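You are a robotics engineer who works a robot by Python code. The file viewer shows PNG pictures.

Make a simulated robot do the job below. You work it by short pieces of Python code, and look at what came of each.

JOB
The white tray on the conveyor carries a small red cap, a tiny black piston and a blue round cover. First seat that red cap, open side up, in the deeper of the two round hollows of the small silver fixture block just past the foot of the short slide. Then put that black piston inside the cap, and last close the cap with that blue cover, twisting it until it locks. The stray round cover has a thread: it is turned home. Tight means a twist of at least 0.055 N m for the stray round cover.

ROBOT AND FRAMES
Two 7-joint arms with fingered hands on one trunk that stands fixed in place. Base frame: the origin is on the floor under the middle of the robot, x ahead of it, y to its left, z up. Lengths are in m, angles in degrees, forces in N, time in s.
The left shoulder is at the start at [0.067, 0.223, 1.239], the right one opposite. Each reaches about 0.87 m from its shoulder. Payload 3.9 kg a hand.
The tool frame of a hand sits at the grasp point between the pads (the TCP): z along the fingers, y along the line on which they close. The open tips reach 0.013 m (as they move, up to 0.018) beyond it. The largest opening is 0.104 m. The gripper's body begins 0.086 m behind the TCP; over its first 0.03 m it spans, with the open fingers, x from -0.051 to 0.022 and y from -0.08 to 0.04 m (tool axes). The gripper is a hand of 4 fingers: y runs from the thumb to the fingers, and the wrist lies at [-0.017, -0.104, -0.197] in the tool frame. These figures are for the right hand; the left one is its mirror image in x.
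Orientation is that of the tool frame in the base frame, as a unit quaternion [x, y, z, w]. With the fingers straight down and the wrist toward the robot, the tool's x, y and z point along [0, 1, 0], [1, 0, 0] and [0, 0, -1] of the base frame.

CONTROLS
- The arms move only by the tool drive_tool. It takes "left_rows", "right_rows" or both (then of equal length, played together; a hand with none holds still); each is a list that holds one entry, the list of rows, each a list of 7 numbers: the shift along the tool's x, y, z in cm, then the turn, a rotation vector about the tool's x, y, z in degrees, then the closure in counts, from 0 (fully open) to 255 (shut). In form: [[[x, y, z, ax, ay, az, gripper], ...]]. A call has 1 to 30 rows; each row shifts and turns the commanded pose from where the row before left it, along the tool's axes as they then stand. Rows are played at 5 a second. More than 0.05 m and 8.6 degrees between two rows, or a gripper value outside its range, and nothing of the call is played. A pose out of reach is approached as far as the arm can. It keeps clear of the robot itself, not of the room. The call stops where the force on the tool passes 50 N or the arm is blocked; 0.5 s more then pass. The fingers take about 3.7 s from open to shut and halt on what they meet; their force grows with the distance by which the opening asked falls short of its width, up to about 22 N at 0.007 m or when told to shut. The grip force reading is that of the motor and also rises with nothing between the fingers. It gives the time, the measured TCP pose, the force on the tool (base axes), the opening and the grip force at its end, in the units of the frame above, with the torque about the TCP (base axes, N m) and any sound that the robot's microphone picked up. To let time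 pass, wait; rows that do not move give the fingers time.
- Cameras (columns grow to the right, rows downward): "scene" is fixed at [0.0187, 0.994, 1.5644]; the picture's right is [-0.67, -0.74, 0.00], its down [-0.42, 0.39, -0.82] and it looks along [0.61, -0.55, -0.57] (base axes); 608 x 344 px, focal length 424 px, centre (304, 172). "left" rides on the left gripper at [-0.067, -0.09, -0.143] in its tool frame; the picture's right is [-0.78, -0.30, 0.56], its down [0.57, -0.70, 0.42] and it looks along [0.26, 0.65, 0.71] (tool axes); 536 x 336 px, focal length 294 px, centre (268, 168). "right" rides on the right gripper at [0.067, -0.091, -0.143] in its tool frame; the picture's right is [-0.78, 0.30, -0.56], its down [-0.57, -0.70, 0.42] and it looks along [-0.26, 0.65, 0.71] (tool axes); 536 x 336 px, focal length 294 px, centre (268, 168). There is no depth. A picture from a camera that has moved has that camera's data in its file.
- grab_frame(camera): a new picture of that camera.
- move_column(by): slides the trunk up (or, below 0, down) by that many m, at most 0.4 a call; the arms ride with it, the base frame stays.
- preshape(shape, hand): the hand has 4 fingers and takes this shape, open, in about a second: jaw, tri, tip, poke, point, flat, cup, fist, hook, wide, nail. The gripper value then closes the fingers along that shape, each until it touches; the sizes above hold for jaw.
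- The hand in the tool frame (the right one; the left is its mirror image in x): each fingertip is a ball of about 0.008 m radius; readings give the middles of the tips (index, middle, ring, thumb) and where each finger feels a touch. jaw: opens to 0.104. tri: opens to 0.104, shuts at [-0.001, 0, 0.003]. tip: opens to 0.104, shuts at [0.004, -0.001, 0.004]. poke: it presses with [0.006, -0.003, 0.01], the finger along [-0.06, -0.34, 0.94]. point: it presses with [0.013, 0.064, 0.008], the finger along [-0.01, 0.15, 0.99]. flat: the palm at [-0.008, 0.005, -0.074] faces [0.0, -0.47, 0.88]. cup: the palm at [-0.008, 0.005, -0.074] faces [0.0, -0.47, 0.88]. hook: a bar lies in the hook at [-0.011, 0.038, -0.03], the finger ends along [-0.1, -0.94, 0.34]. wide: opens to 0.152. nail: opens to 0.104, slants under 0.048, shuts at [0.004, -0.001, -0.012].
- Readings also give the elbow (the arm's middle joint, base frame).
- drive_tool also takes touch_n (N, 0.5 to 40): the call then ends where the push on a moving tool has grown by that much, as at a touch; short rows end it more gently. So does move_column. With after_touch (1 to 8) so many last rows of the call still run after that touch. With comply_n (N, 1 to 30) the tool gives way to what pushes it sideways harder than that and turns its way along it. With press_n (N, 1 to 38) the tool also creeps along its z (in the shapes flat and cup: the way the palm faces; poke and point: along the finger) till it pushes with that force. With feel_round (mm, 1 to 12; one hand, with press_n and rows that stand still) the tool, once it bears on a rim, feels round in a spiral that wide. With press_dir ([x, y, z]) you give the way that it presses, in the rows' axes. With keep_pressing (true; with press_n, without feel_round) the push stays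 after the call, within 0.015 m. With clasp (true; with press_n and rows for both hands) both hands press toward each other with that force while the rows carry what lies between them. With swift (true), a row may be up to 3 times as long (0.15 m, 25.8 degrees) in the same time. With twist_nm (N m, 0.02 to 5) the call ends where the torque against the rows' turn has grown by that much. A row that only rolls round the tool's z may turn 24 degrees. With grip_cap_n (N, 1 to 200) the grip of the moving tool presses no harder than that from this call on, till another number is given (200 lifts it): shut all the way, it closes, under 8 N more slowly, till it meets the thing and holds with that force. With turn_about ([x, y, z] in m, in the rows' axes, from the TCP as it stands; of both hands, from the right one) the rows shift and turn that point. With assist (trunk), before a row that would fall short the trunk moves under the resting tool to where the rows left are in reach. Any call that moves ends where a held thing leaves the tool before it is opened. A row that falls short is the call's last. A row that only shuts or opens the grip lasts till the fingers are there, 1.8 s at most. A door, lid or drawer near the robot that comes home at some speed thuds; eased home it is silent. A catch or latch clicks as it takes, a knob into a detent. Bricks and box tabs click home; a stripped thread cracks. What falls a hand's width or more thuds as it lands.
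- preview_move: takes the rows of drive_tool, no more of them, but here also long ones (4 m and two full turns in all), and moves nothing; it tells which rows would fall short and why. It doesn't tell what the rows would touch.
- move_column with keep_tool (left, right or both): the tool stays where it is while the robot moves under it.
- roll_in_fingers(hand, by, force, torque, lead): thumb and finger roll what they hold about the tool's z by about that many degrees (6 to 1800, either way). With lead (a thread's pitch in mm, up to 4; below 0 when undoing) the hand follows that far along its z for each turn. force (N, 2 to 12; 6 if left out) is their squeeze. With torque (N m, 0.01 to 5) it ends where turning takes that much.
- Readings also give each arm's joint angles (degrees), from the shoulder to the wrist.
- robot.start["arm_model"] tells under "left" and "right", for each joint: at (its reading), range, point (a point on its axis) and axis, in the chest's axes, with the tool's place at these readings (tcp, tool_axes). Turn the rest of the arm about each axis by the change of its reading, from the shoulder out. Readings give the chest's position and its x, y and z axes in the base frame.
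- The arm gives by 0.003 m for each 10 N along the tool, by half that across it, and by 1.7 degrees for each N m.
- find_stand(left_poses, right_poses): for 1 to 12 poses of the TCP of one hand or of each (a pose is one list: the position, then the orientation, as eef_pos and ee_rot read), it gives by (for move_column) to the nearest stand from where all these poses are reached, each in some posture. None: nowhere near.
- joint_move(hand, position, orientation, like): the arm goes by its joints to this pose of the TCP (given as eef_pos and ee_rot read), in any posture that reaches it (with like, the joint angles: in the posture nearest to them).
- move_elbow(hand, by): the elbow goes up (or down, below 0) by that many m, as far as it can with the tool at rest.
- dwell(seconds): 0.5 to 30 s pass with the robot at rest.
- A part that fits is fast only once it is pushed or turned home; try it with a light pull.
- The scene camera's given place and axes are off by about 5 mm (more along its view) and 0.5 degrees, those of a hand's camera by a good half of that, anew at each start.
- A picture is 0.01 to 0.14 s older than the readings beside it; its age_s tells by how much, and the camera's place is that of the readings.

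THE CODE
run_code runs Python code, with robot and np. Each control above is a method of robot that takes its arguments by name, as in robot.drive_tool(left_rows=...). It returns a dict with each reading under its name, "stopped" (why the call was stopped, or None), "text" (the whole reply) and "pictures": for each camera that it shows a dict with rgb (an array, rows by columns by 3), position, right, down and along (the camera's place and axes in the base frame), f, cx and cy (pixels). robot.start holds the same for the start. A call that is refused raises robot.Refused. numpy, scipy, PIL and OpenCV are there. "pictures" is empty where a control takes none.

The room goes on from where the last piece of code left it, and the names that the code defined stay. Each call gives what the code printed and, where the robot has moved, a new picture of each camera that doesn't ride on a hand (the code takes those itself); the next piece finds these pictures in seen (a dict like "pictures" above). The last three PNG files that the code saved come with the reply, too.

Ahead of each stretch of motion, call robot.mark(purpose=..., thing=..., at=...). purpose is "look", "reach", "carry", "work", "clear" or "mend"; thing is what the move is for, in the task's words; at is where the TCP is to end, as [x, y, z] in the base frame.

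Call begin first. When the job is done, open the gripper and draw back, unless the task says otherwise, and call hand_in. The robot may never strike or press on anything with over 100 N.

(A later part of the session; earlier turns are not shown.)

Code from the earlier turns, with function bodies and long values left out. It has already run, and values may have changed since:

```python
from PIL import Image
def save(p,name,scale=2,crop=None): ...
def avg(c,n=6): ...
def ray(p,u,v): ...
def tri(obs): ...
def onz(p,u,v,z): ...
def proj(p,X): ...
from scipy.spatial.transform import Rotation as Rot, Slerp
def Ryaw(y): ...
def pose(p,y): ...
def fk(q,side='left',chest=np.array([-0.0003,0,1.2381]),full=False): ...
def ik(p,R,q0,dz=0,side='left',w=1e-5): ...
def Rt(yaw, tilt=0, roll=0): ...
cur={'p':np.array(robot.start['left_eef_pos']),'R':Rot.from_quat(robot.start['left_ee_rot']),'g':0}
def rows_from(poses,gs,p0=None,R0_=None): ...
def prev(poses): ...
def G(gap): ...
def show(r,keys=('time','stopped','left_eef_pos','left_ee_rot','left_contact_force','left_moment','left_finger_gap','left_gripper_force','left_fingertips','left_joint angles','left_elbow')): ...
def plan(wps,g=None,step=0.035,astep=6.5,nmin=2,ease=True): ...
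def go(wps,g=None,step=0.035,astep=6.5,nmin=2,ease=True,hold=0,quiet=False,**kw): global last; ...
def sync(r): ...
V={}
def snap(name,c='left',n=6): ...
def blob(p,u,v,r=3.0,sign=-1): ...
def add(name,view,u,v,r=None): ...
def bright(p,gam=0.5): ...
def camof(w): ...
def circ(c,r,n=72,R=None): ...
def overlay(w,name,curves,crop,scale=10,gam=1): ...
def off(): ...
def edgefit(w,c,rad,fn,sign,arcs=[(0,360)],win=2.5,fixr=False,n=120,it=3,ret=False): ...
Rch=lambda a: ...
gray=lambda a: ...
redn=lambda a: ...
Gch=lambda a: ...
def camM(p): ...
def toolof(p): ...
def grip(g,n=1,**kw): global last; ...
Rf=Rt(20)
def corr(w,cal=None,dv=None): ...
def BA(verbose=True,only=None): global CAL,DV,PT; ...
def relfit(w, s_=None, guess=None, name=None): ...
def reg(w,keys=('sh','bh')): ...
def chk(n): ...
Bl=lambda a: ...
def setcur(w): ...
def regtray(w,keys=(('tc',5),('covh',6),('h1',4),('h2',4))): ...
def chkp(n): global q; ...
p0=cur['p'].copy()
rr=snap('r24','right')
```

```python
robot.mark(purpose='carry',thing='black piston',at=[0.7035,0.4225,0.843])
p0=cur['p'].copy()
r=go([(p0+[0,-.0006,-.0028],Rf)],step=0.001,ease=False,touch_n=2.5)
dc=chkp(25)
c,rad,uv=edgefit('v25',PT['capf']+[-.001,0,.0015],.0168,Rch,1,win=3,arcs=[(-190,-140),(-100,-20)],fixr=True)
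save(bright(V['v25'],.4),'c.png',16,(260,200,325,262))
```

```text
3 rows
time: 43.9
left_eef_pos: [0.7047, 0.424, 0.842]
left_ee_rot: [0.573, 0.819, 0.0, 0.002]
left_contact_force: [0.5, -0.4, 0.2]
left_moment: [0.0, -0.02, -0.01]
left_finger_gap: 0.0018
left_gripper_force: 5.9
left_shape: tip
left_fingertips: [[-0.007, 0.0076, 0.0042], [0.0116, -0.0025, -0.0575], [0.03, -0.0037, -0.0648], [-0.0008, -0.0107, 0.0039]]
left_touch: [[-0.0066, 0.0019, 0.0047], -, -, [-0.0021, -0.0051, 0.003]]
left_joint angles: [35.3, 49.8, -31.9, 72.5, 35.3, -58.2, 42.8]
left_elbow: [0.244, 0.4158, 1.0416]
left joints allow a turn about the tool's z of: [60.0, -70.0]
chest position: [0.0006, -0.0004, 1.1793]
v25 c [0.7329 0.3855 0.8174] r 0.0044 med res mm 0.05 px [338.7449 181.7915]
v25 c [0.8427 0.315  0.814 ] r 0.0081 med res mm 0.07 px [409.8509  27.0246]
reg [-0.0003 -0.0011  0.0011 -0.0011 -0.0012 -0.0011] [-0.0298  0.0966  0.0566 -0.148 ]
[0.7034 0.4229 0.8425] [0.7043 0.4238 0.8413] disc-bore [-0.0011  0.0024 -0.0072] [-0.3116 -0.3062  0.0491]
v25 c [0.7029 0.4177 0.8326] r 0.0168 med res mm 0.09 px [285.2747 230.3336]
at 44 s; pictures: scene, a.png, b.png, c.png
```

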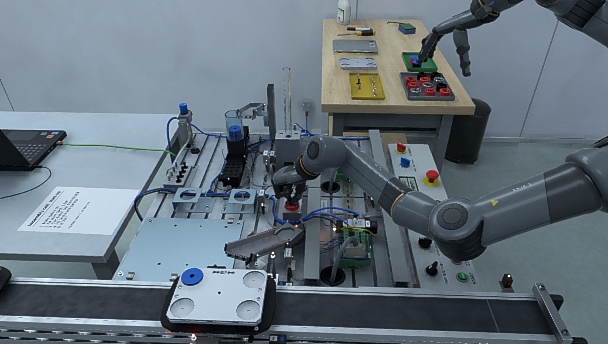

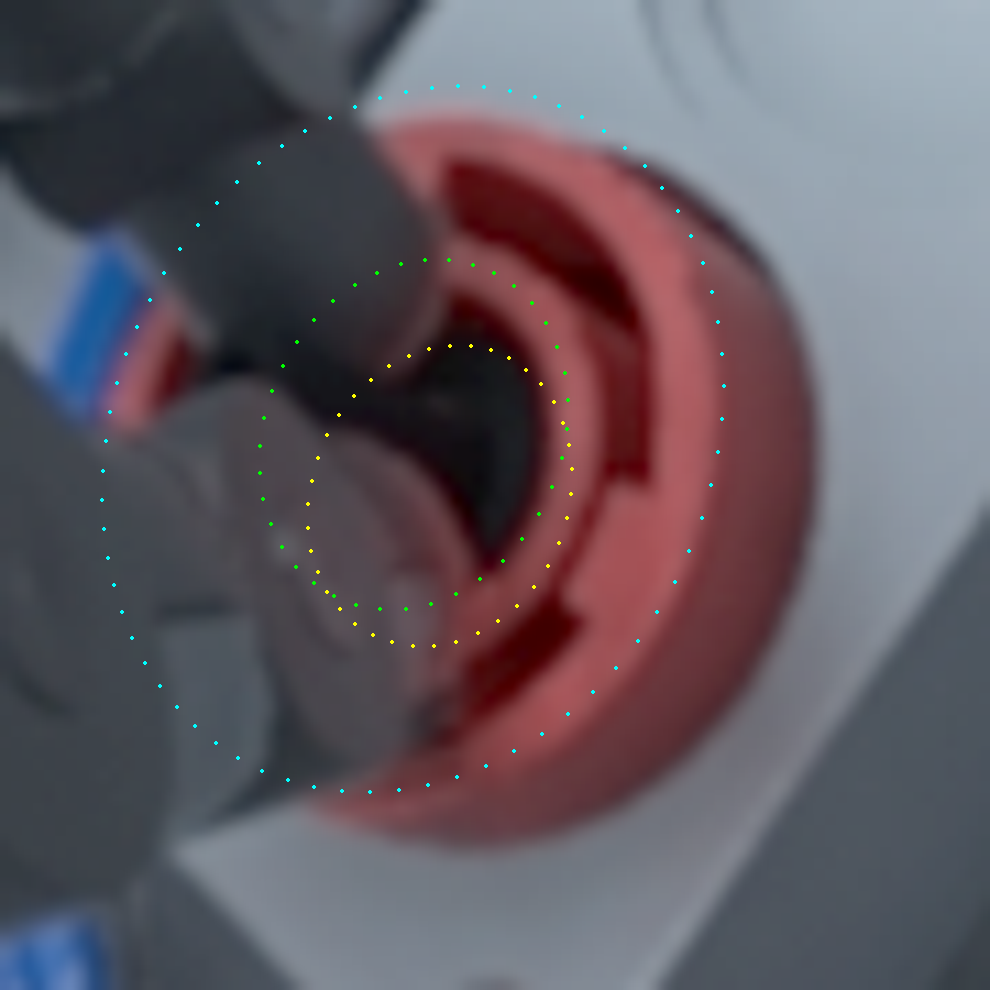

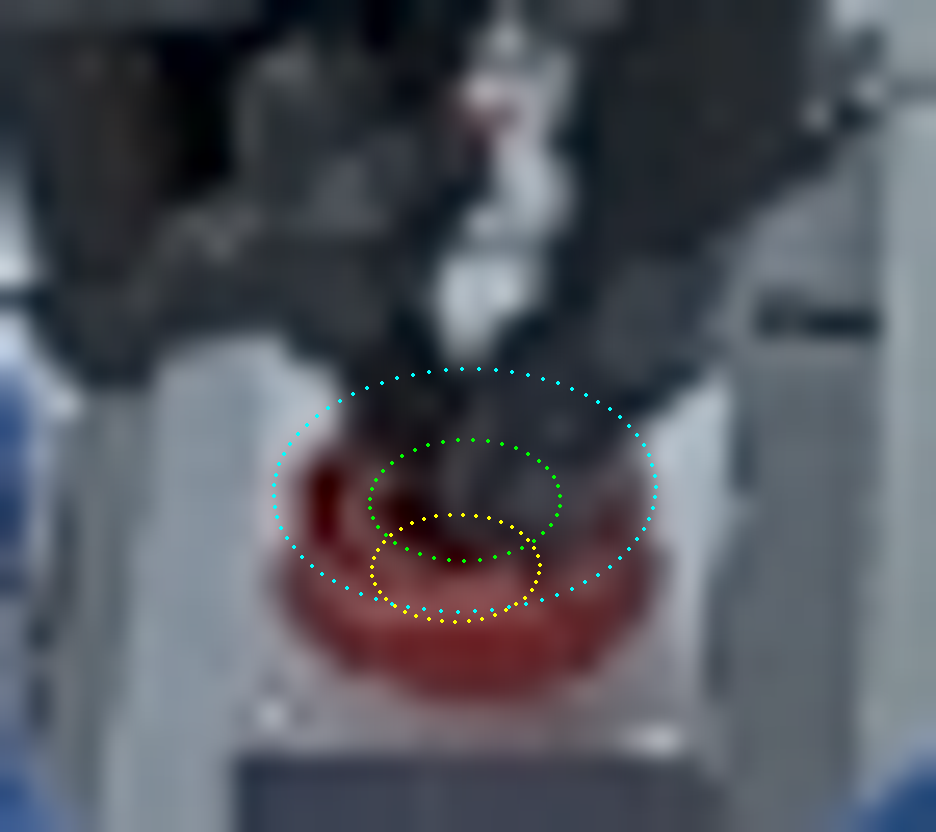

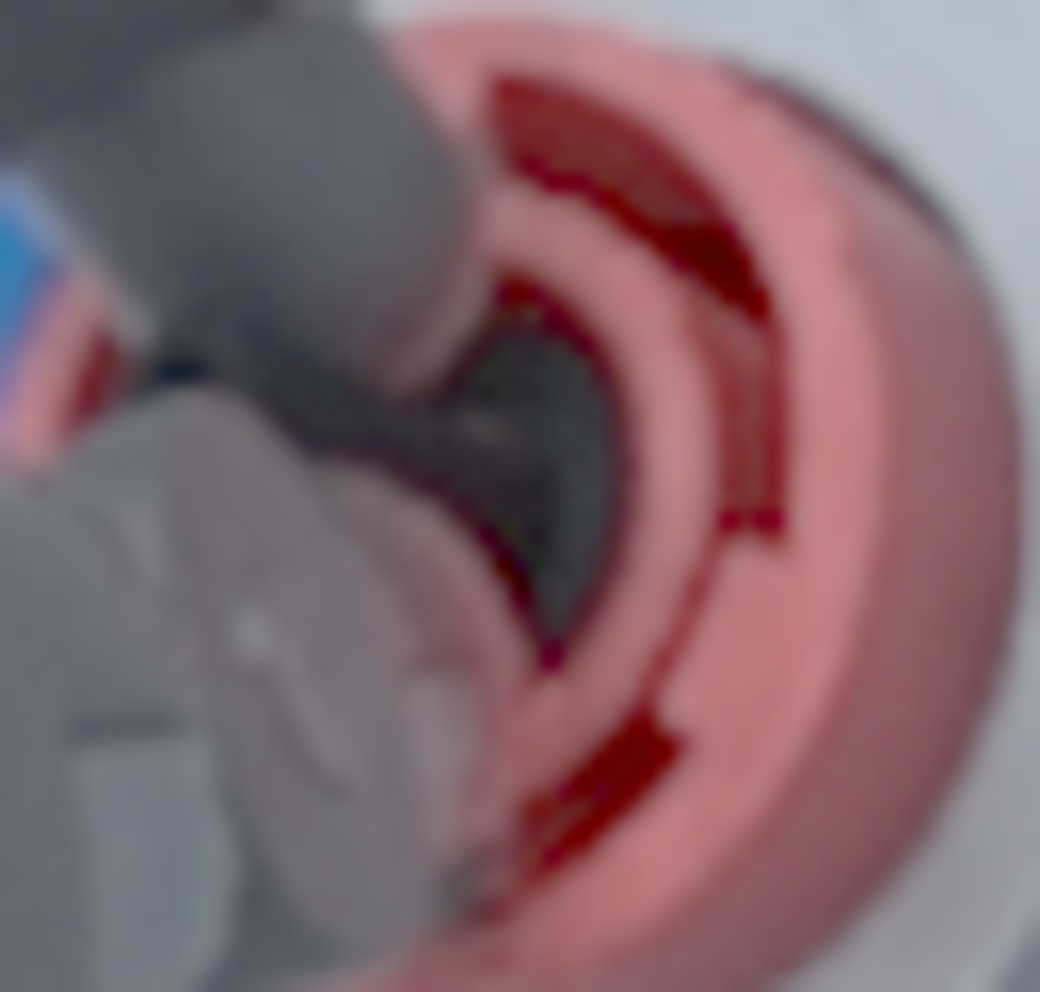

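```python
robot.mark(purpose='clear',thing='black piston',at=[0.698,0.428,0.885])
r=go([(cur['p']+[0,0,.001],Rf)],g=G(0.015),nmin=2,hold=1)
snap('v26');save(bright(V['v26'],.4),'c.png',12,(245,185,325,262))
r=go([(cur['p']+[0,0,.018],Rf),(cur['p']+[-.006,.006,.045],Rf)],g=G(0.03),step=0.015)
p=snap('v27');s=snap('s27','scene');relfit('v27');q=reg('v27')
u,v=proj(q,PT['capf']).astype(int)
save(bright(p,.5),'a.png',12,(u-40,v-40,u+40,v+40));save(bright(s,.6),'b.png',26,(274,184,310,216))
```

```text
3 rows
time: 45.8
left_eef_pos: [0.7047, 0.4236, 0.8416]
left_ee_rot: [0.573, 0.82, 0.0, 0.003]
left_contact_force: [-0.2, 0.8, 1.4]
left_moment: [-0.01, -0.03, -0.03]
left_finger_gap: 0.0141
left_gripper_force: 0.1
left_shape: tip
left_fingertips: [[-0.0075, 0.0106, 0.002], [0.0108, -0.0041, -0.0504], [0.03, -0.0062, -0.0582], [0.0014, -0.0092, 0.0008]]
left_joint angles: [35.3, 49.8, -31.9, 72.6, 35.3, -58.3, 42.8]
left_elbow: [0.2476, 0.4134, 1.0401]
left joints allow a turn about the tool's z of: [60.0, -70.0]
chest position: [0.0008, -0.0003, 1.1793]
5 rows
time: 47.2
left_eef_pos: [0.6972, 0.4294, 0.889]
left_ee_rot: [0.572, 0.82, 0.002, -0.001]
left_contact_force: [0.5, 0.0, -0.4]
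left_moment: [0.01, 0.02, -0.01]
left_finger_gap: 0.0302
left_gripper_force: 0.1
left_shape: tip
left_fingertips: [[-0.0094, 0.022, 0.004], [0.0105, -0.004, -0.0462], [0.03, -0.0065, -0.0543], [0.0003, -0.0243, 0.0036]]
left_joint angles: [35.6, 53.3, -29.1, 78.1, 37.7, -63.9, 41.9]
left_elbow: [0.2435, 0.4296, 1.0549]
left joints allow a turn about the tool's z of: [70.0, -80.0]
chest position: [0.0006, -0.0004, 1.1793]
v27 c [0.7336 0.384  0.8174] r 0.0045 med res mm 0.01 px [366.2623 195.1199]
v27 c [0.8448 0.3128 0.814 ] r 0.0082 med res mm 0.07 px [425.0998  58.2935]
reg [-0.0002  0.0007 -0.0002  0.0007  0.0007 -0.0006] [-0.0912 -0.03    0.0644  0.0697]
at 47 s; pictures: scene, c.png, a.png, b.png
```

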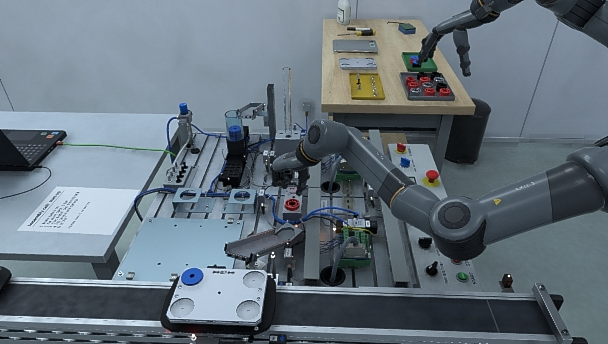

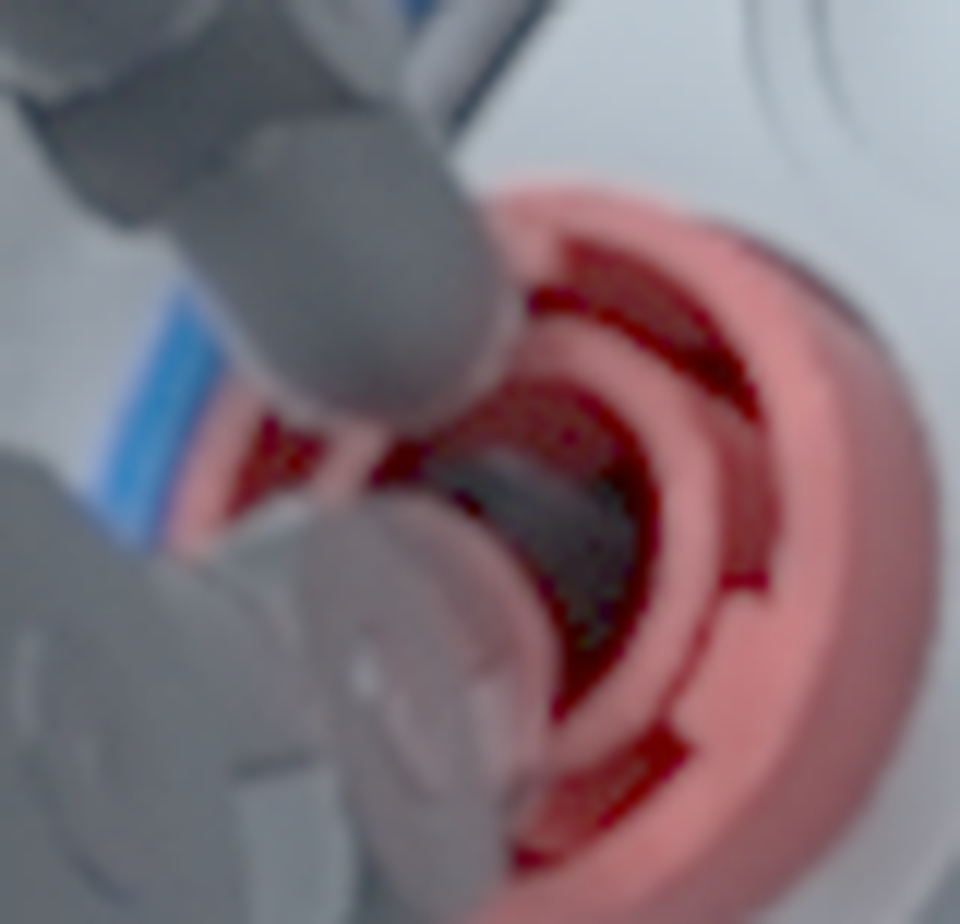

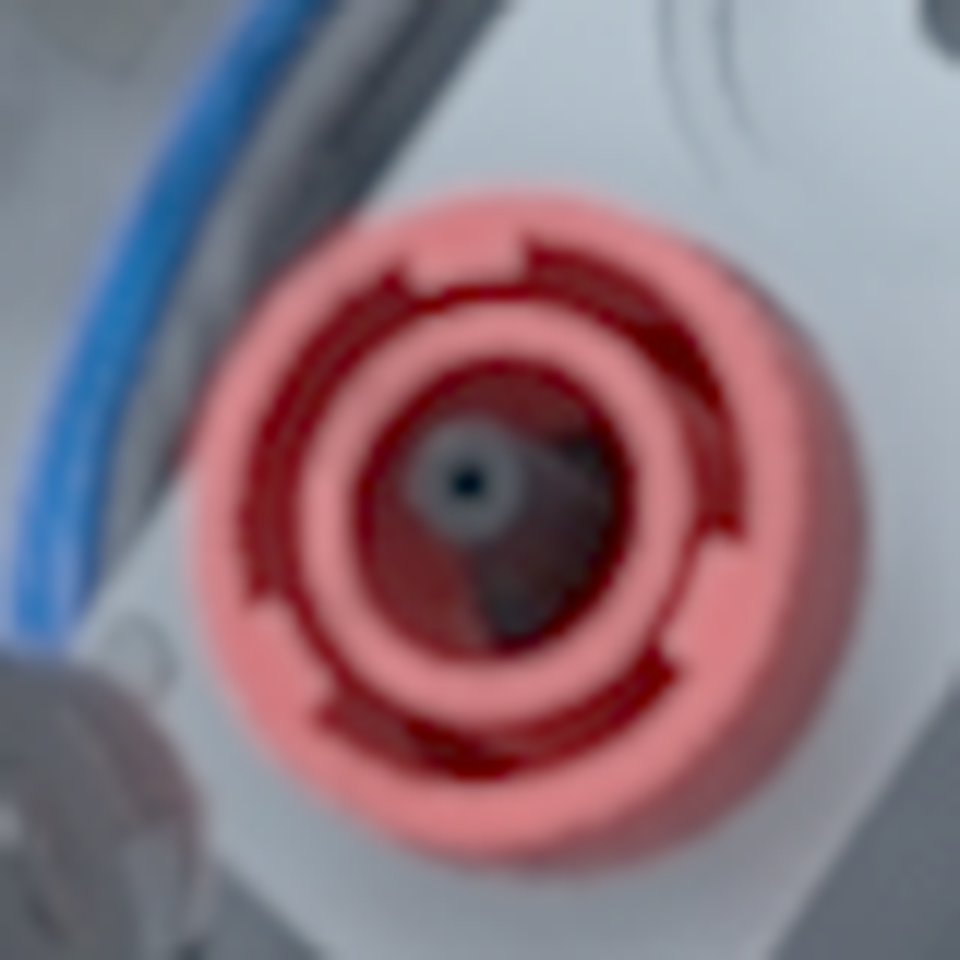

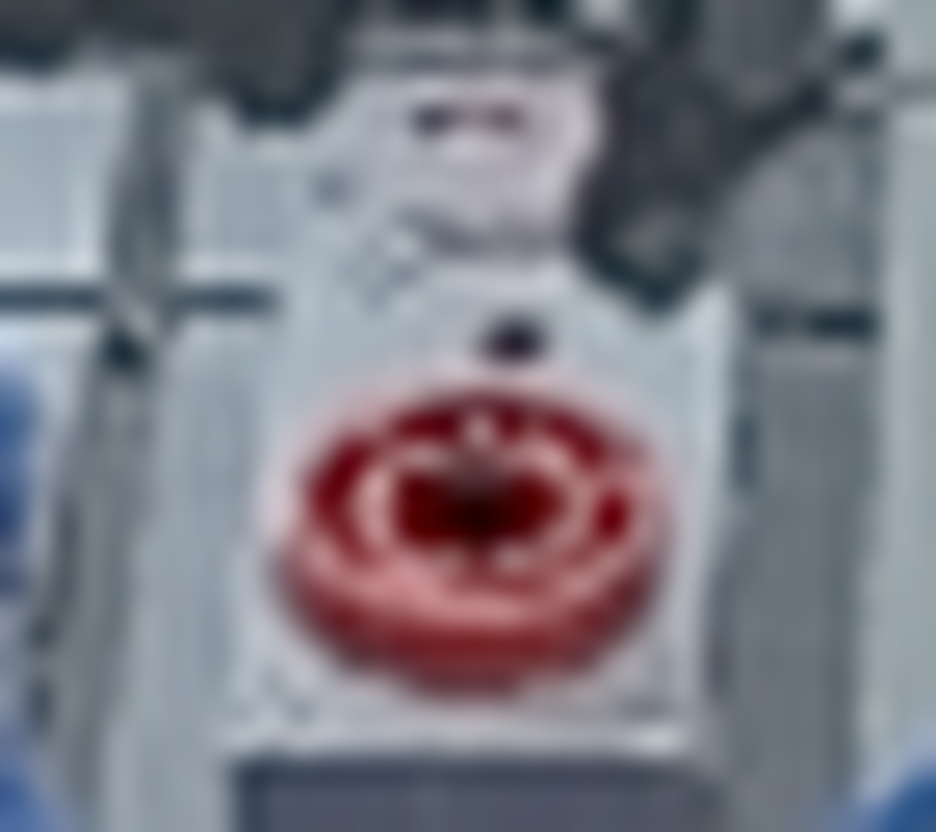

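```python
rr=snap('r27','right')
cc,rad,uv=edgefit('v27',PT['capf'],.01,Rch,1,win=3)
co,rad,uv=edgefit('v27',PT['capf']+[-.001,0,.0015],.0168,Rch,1,win=3)
hu=blob(V['v27'],u-40+467/12,v-40+483/12,2.5);print(hu)
X,e=tri([(q,*hu),(corr('s27'),274+475/26,184+470/26)]);print('rod top',X,e,X-cc)
for dz in [.001,.002,.003,.004,.005]: print(dz,onz(q,*hu,cc[2]+dz)-cc)
c11=PT['capf']
overlay('v11','a.png',[circ(c11,.01,40)]+[circ(c11-[0,0,d],.01,40) for d in [.014,.017,.02]],(278,215,322,259),22,gam=.45)
overlay('v27','b.png',[circ(cc,.01,40),circ(X,.0036,20),circ(X-[0,0,.0175],.009,40)],(u-22,v-20,u+22,v+24),22,gam=.45)
overlay('r27','c.png',[circ(cc,.01,40),circ(X,.0036,20),circ(co,.02),PT['sh']],(5,65,70,110),16,gam=.5)
```

```text
v27 c [0.7027 0.4167 0.8311] r 0.0097 med res mm 0.06 px [324.7572 237.3095]
v27 c [0.7027 0.4166 0.8326] r 0.0168 med res mm 0.08 px [324.0867 236.8173]
(323.0, 235.2477931904162)
rod top [0.7032 0.4163 0.8352] [0.0001, 0.0001] [ 0.0004 -0.0004  0.004 ]
0.001 [0.0014 0.0008 0.001 ]
0.002 [0.0011 0.0003 0.002 ]
0.003 [ 0.0007 -0.0001  0.003 ]
0.004 [ 0.0004 -0.0005  0.004 ]
0.005 [ 0.     -0.0009  0.005 ]
at 47 s; pictures: a.png, b.png, c.png
```

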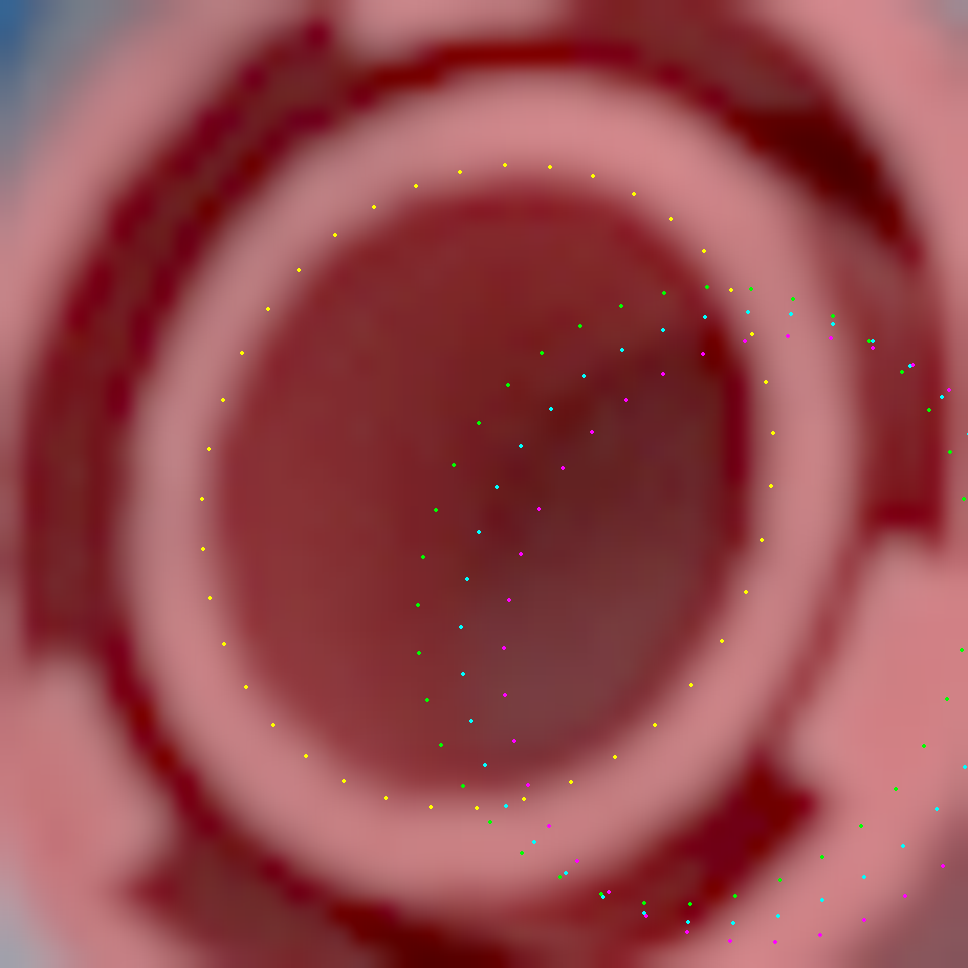

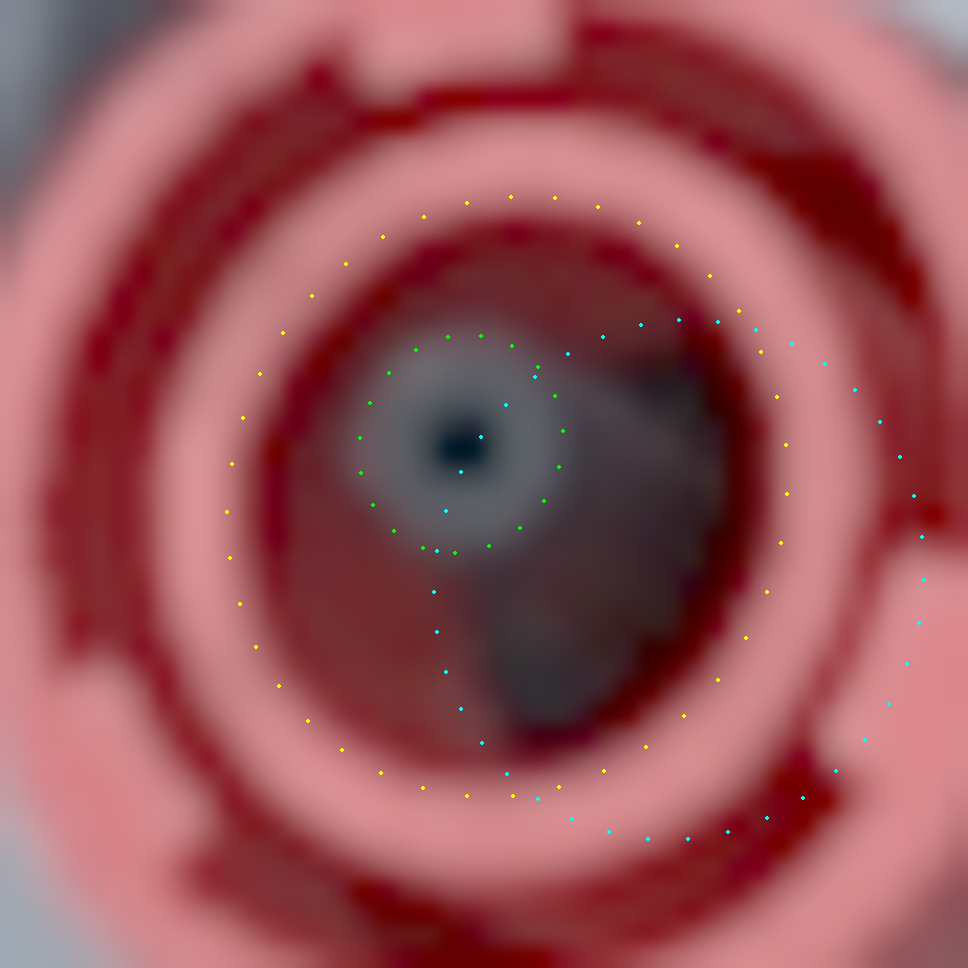

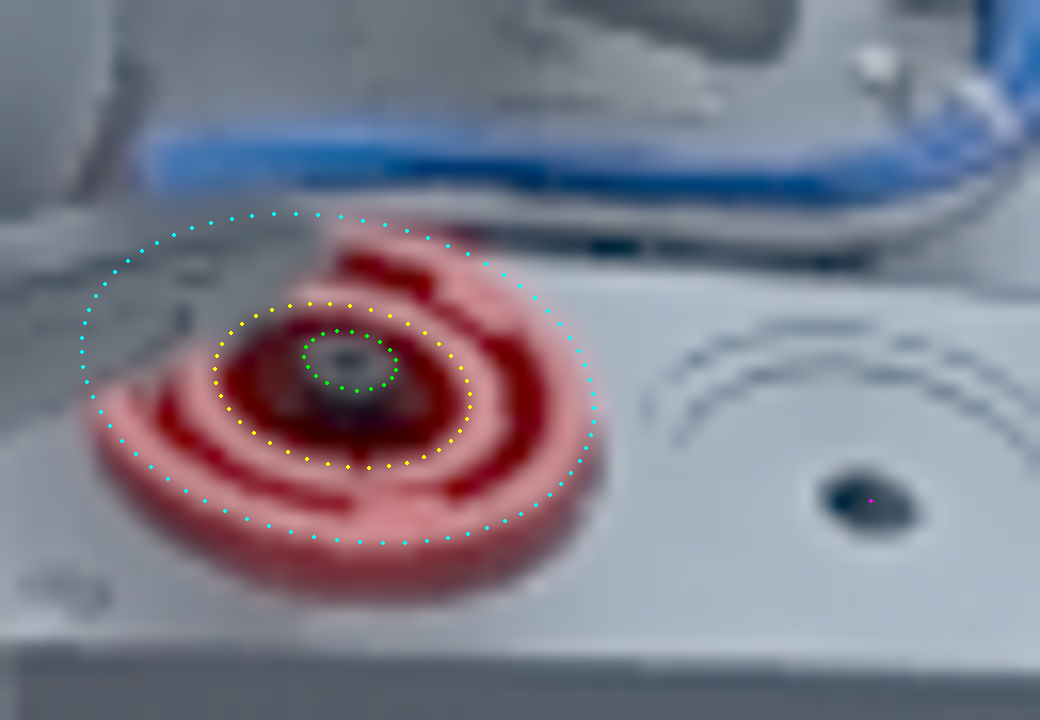

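```python
ROD=X.copy();CAPC=cc.copy()
cov=PT['covh'].copy();print(cov,PT['tc'])
Rv=Rt(50);nin=np.array([-.0045,-.001,0])
setcur('v27')
tg=cov-Rv.apply(nin);tg[2]=0.985
wps=[([.68,.47,.945],Rt(25)),([.60,.68,1.005],Rt(43)),(tg,Rv)]
rows,poses,_=plan(wps+[(tg-[0,0,.042],Rv)]);print(robot.preview_move(left_rows=[rows])['text'])
robot.mark(purpose='reach',thing='blue round cover',at=[float(tg[0]),float(tg[1]),0.95])
r=robot.preshape(shape='nail',hand='left');last=r;cur['g']=0
r=go(wps,g=G(0.048),step=0.033)
p=snap('v28');s=snap('s28','scene');save(p,'c.png',2.5)
save(bright(s,.5),'b.png',12,(155,225,235,295));save(bright(p,.5),'a.png',7,(210,150,350,300))
```

```text
[0.5554 0.7915 0.9547] [0.491  0.7748 0.9503]
every row is in reach
left fingertips at the last pose, as now bent (base frame): [[0.575, 0.808, 0.938], [0.543, 0.801, 0.988], [0.527, 0.811, 0.996], [0.539, 0.778, 0.939]]
18 rows
time: 52.3
left_eef_pos: [0.5531, 0.7953, 0.985]
left_ee_rot: [0.341, 0.94, -0.002, 0.002]
left_contact_force: [0.3, -0.3, 0.3]
left_moment: [-0.05, -0.01, -0.01]
left_finger_gap: 0.0476
left_gripper_force: 0.1
left_shape: nail
left_fingertips: [[-0.0099, 0.0311, -0.0109], [0.0106, -0.0036, -0.0459], [0.03, -0.0065, -0.0543], [0.0006, -0.0318, -0.0137]]
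left_joint angles: [47.3, 69.3, -18.6, 32.3, 51.5, -60.2, 18.4]
left_elbow: [0.2406, 0.4657, 1.1507]
left joints allow a turn about the tool's z of: [10.0, -30.0]
chest position: [0.0005, 0.0005, 1.1793]
at 52 s; pictures: scene, c.png, b.png, a.png
```

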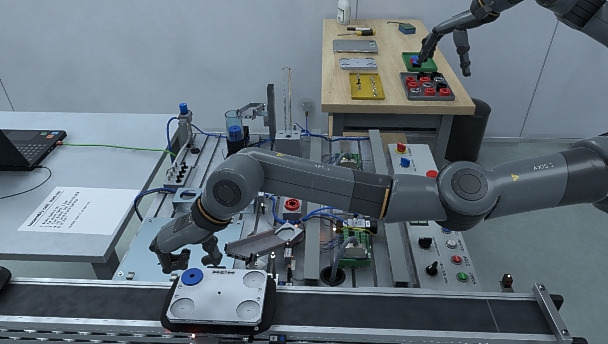

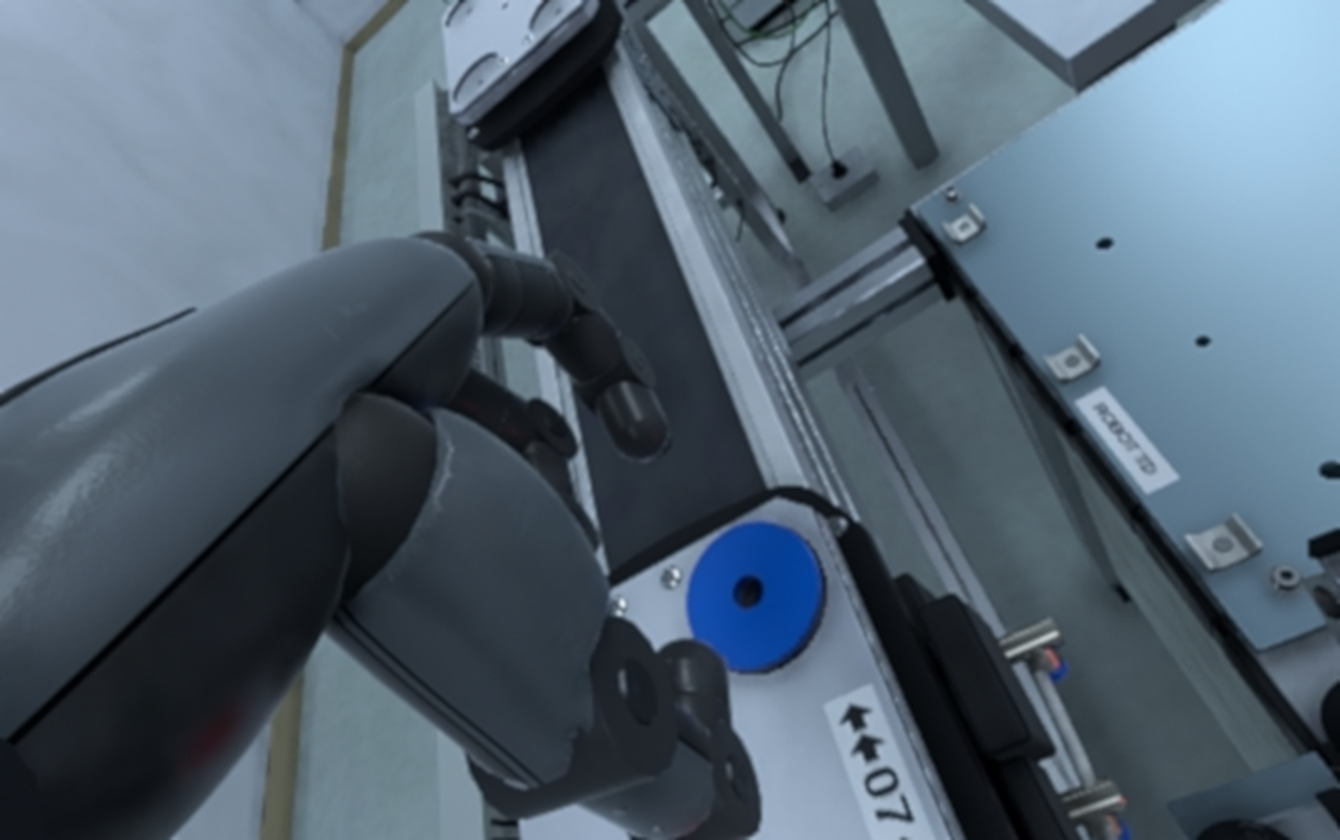

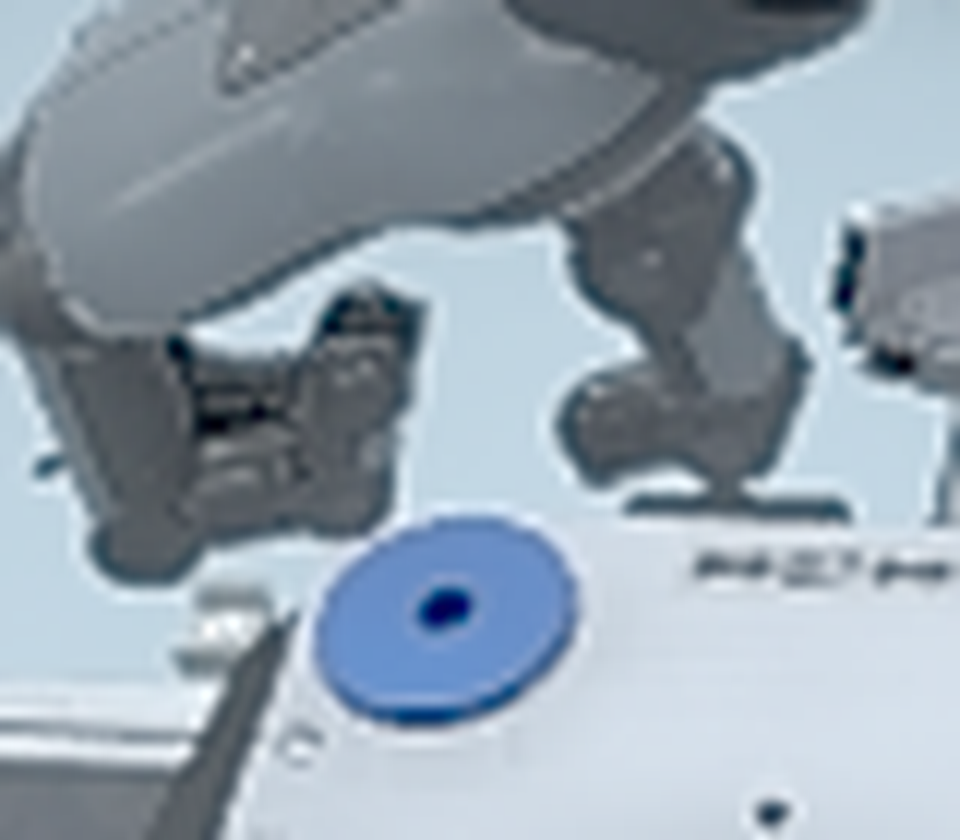

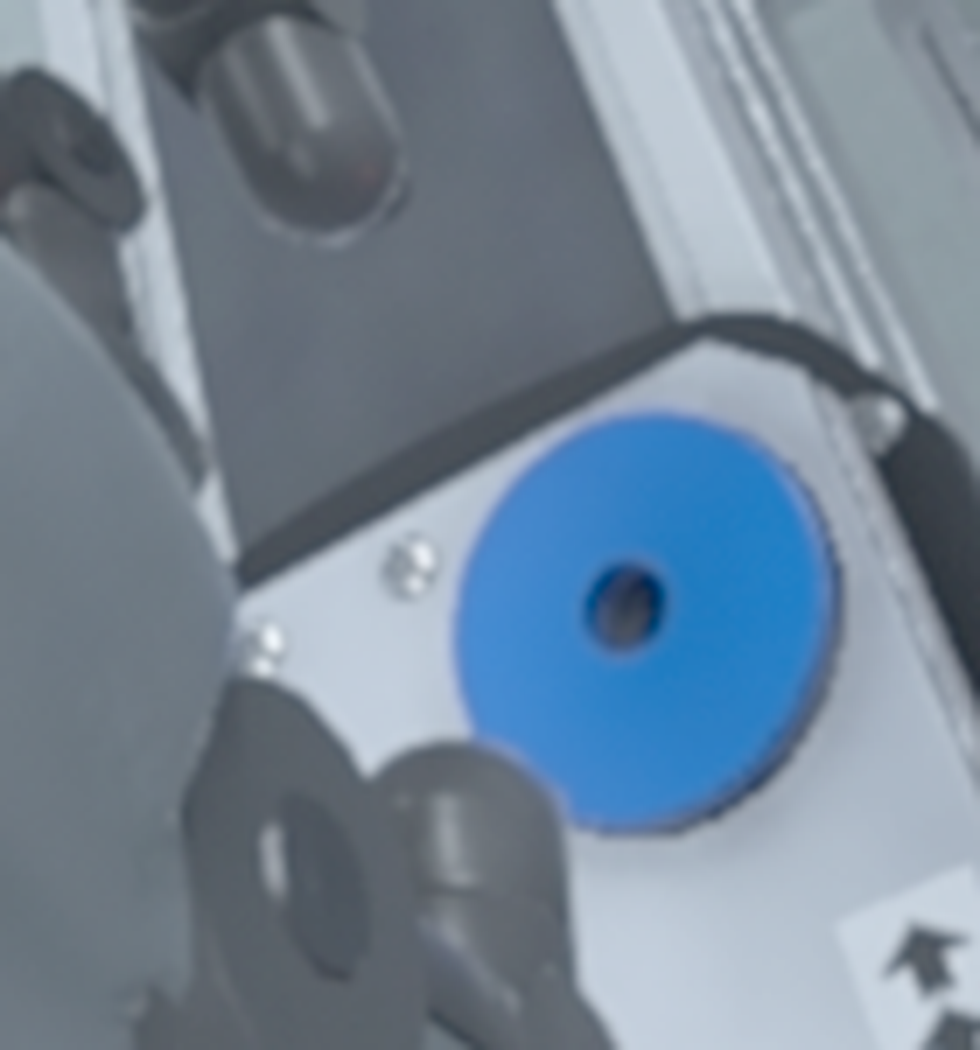

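```python
u,v=proj(corr('v28'),PT['covh'])
c,rad,uv=edgefit('v28',PT['covh'],.004,lambda a:a[...,2],1,win=3);add('covh','v28',*uv)
for k in ['h1','h2']:
    add(k,'v28',*proj(corr('v28'),PT[k]),5)
q=reg('v28',['covh','h1','h2']);sq=corr('s28');P,Rm=q['P'],q['Rm'];print(P,(Rv.inv()*Rot.from_matrix(Rm)).as_rotvec(degrees=True))
T=lambda X:Rm.T@(np.array(X)-P)
def onx(p,u,v,x):
    o,d=ray(p,u,v);o=T(o);d=Rm.T@d;return o+d*(x-o[0])/d[0]
print('cover',T(cov))
c,rad,uv=edgefit('v28',cov,.02,Rch,1,win=3,arcs=[(10,170)])
c,rad,uv=edgefit('v28',cov-[0,0,.003],.02,Rch,1,win=3,arcs=[(-130,-20)],fixr=True)
for a,b in [(245,592),(480,465),(705,340),(805,378),(975,730)]:
    print('edge',T(onz(q,210+a/7,150+b/7,.9503))-T(cov))
print('thumb nail',onx(sq,204.8,265.4,.003),'thumb joint low',onx(sq,155+755/12,225+478/12,.008))
print('knuckle',onx(sq,155+145/12,225+582/12,.036),onx(sq,155+345/12,225+535/12,.036))
print('index nail',onx(q,257.1,184.7,-.0099))
tips=P+V['v28']['tips']@Rm.T
def sph(c,p,r):
    d=c-p['position'];d/=np.linalg.norm(d);a=np.cross(d,[0,0,1]);a/=np.linalg.norm(a);b=np.cross(d,a);t=np.linspace(0,2*np.pi,40)[:,None];return c+r*(a*np.cos(t)+b*np.sin(t))
overlay('v28','a.png',[sph(tips[0],q,.0072),sph(tips[3],q,.0072),circ(cov,.02),circ(cov-[0,0,.003],.02)],(210,130,350,300),7,gam=.5)
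overlay('s28','b.png',[sph(tips[0],sq,.0072),sph(tips[3],sq,.0072),circ(cov,.02),circ(cov-[0,0,.003],.02)],(160,240,230,295),18,gam=.5)
```

```text
v28 c [0.5561 0.7901 0.9547] r 0.0043 med res mm 0.06 px [299.1818 236.758 ]
h1 v28 1.46 -0.94
h2 v28 1.81 -0.89
reg [-0.0007  0.0013  0.0001  0.0004  0.0018 -0.0001] [-0.0726 -0.0476  0.0054  0.0754 -0.0129  0.0403]
[0.5525 0.7944 0.985 ] [ 0.06   -0.2582  0.0855]
cover [-0.0039 -0.0003  0.0303]
v28 c [0.5553 0.7911 0.9547] r 0.0196 med res mm 0.07 px [299.5144 237.0129]
v28 c [0.5555 0.7902 0.9517] r 0.0200 med res mm 0.07 px [302.8422 238.3435]
edge [0.0418 0.0284 0.0042]
edge [0.0101 0.025  0.0043]
edge [-0.0179  0.0224  0.0044]
edge [-0.0251  0.0125  0.0045]
edge [-0.0234 -0.0252  0.0045]
thumb nail [ 0.003  -0.03   -0.0038] thumb joint low [ 0.008  -0.0548 -0.0095]
knuckle [ 0.036   0.0265 -0.0229] [ 0.036  -0.0031 -0.0312]
index nail [-0.0099  0.0174 -0.0173]
at 52 s; pictures: a.png, b.png
```

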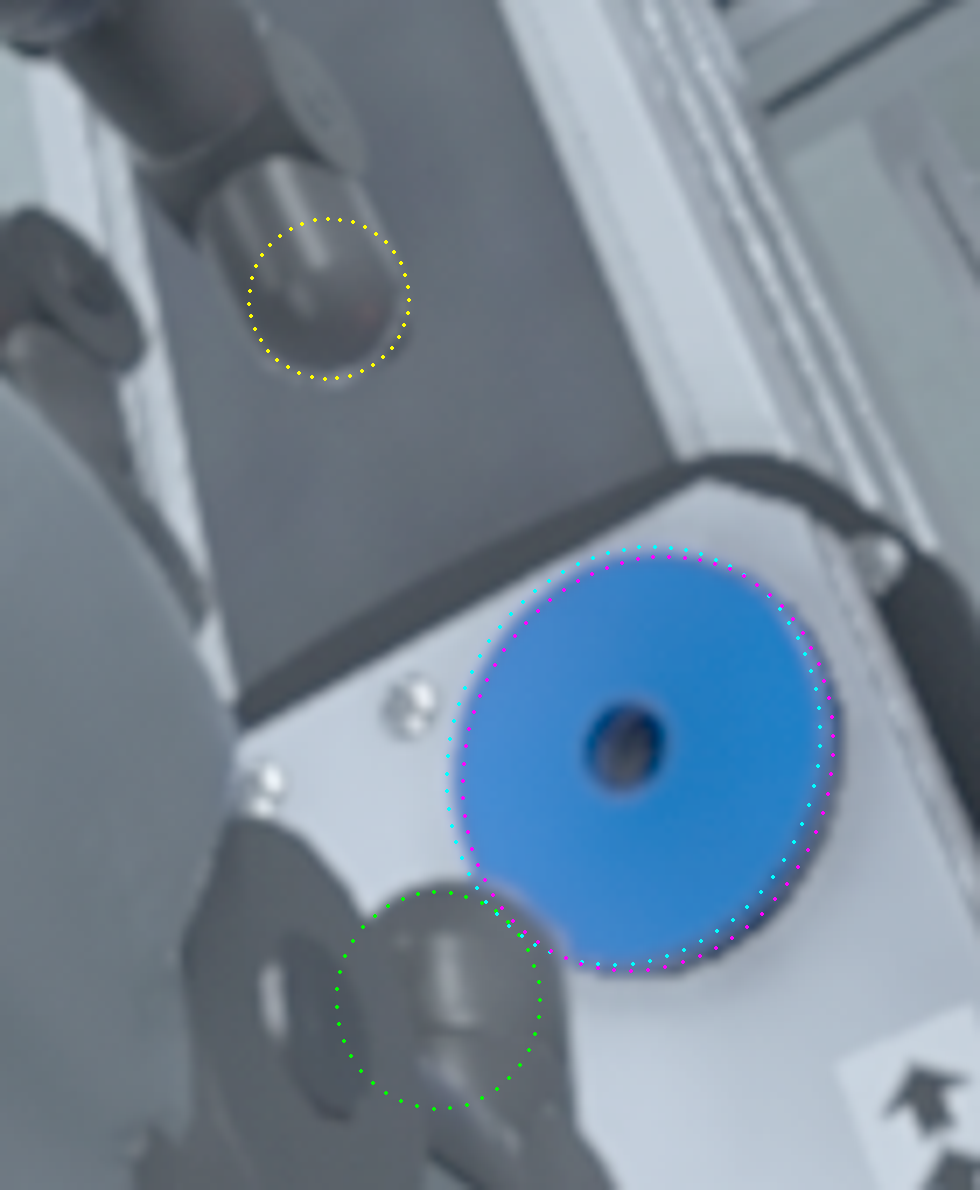

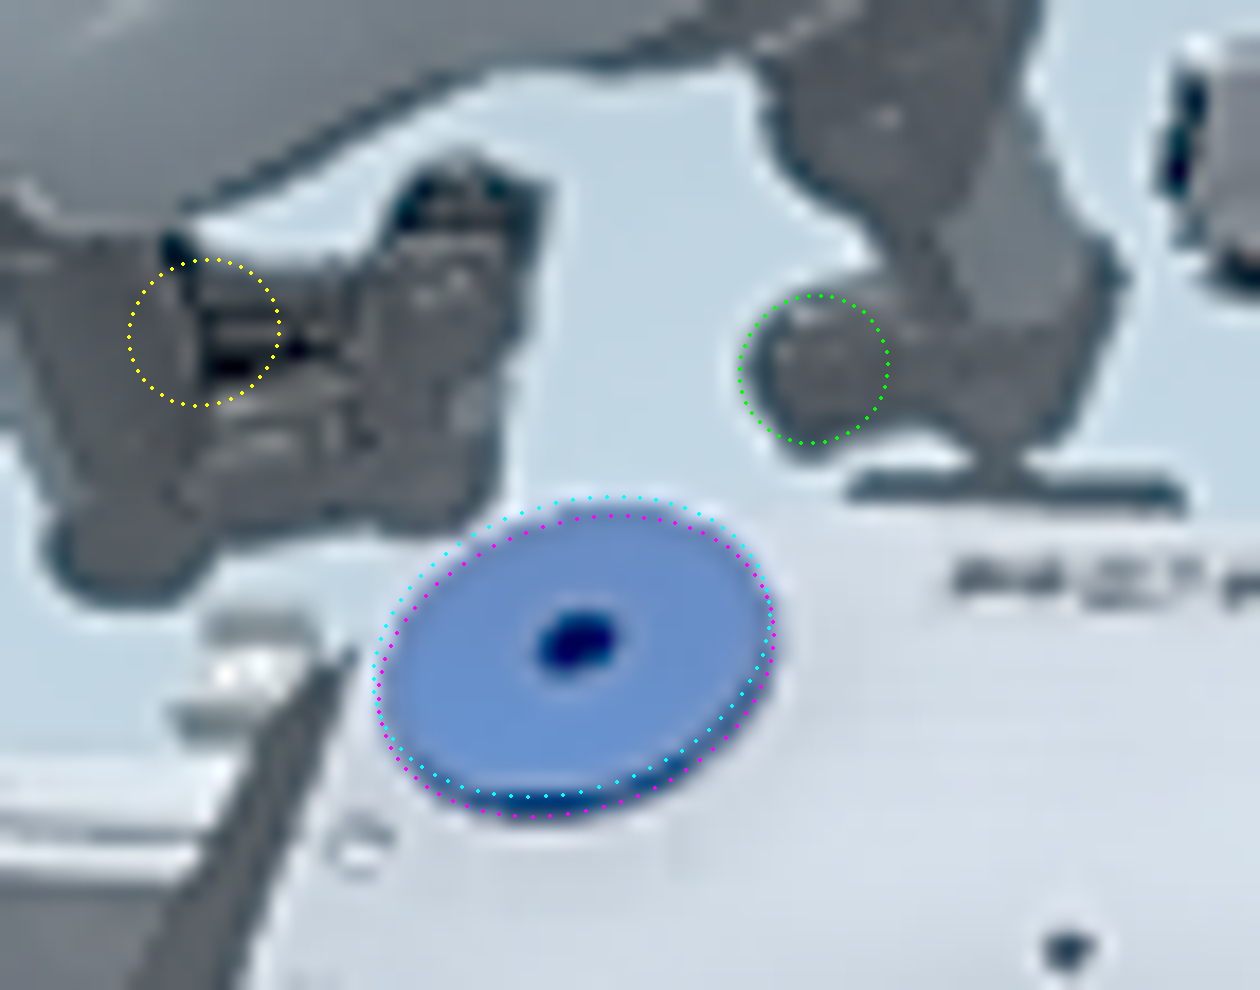

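```python
def onxw(w,u,v,x,ws=None):
    qq=corr(w);o,d=ray(corr(ws) if ws else qq,u,v);o=qq['Rm'].T@(o-qq['P']);d=qq['Rm'].T@d;return o+d*(x-o[0])/d[0]
for x in [-.007,-.009,-.011]:
    print(x,'v13',onxw('v13',287.2,268.9,x),'v28',onxw('v28',294,311.2,x),'v1',onxw('v1',296.5,294.3,x))
print(V['v13']['tips'][3],V['v28']['tips'][3],V['v1']['tips'][3])
ims=[]
for w,s_ in [('v1','s1'),('v13','s13'),('v14','s14'),('v17','s17'),('v28','s28'),('v6','s6')]:
    qq=corr(w);sq_=corr(s_);t=qq['P']+qq['Rm']@V[w]['tips'][3];u,v=proj(sq_,t).astype(int)
    overlay(s_,'t.png',[sph(t,sq_,.0073),np.array([t+[0,0,-d] for d in [0,.005,.01]])],(u-10,v-16,u+18,v+10),16,gam=.4);ims.append(np.array(Image.open('t.png')))
Image.fromarray(np.vstack([np.hstack(ims[:3]),np.hstack(ims[3:])])).save('a.png')
save(bright(V['S'],.5),'b.png',11,(330,50,440,125))
save(bright(V['Rr'],.4),'c.png',6,(195,110,365,336))
```

```text
-0.007 v13 [-0.007  -0.0336 -0.0125] v28 [-0.007  -0.0545 -0.021 ] v1 [-0.007  -0.0462 -0.0127]
-0.009 v13 [-0.009  -0.0355 -0.0169] v28 [-0.009  -0.0557 -0.0251] v1 [-0.009  -0.0477 -0.0171]
-0.011 v13 [-0.011  -0.0374 -0.0213] v28 [-0.011  -0.0569 -0.0292] v1 [-0.011  -0.0492 -0.0215]
[-0.0004 -0.0249  0.0034] [ 0.0006 -0.0318 -0.0137] [-0.0003 -0.0429  0.0034]
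at 52 s; pictures: a.png, b.png, c.png
```

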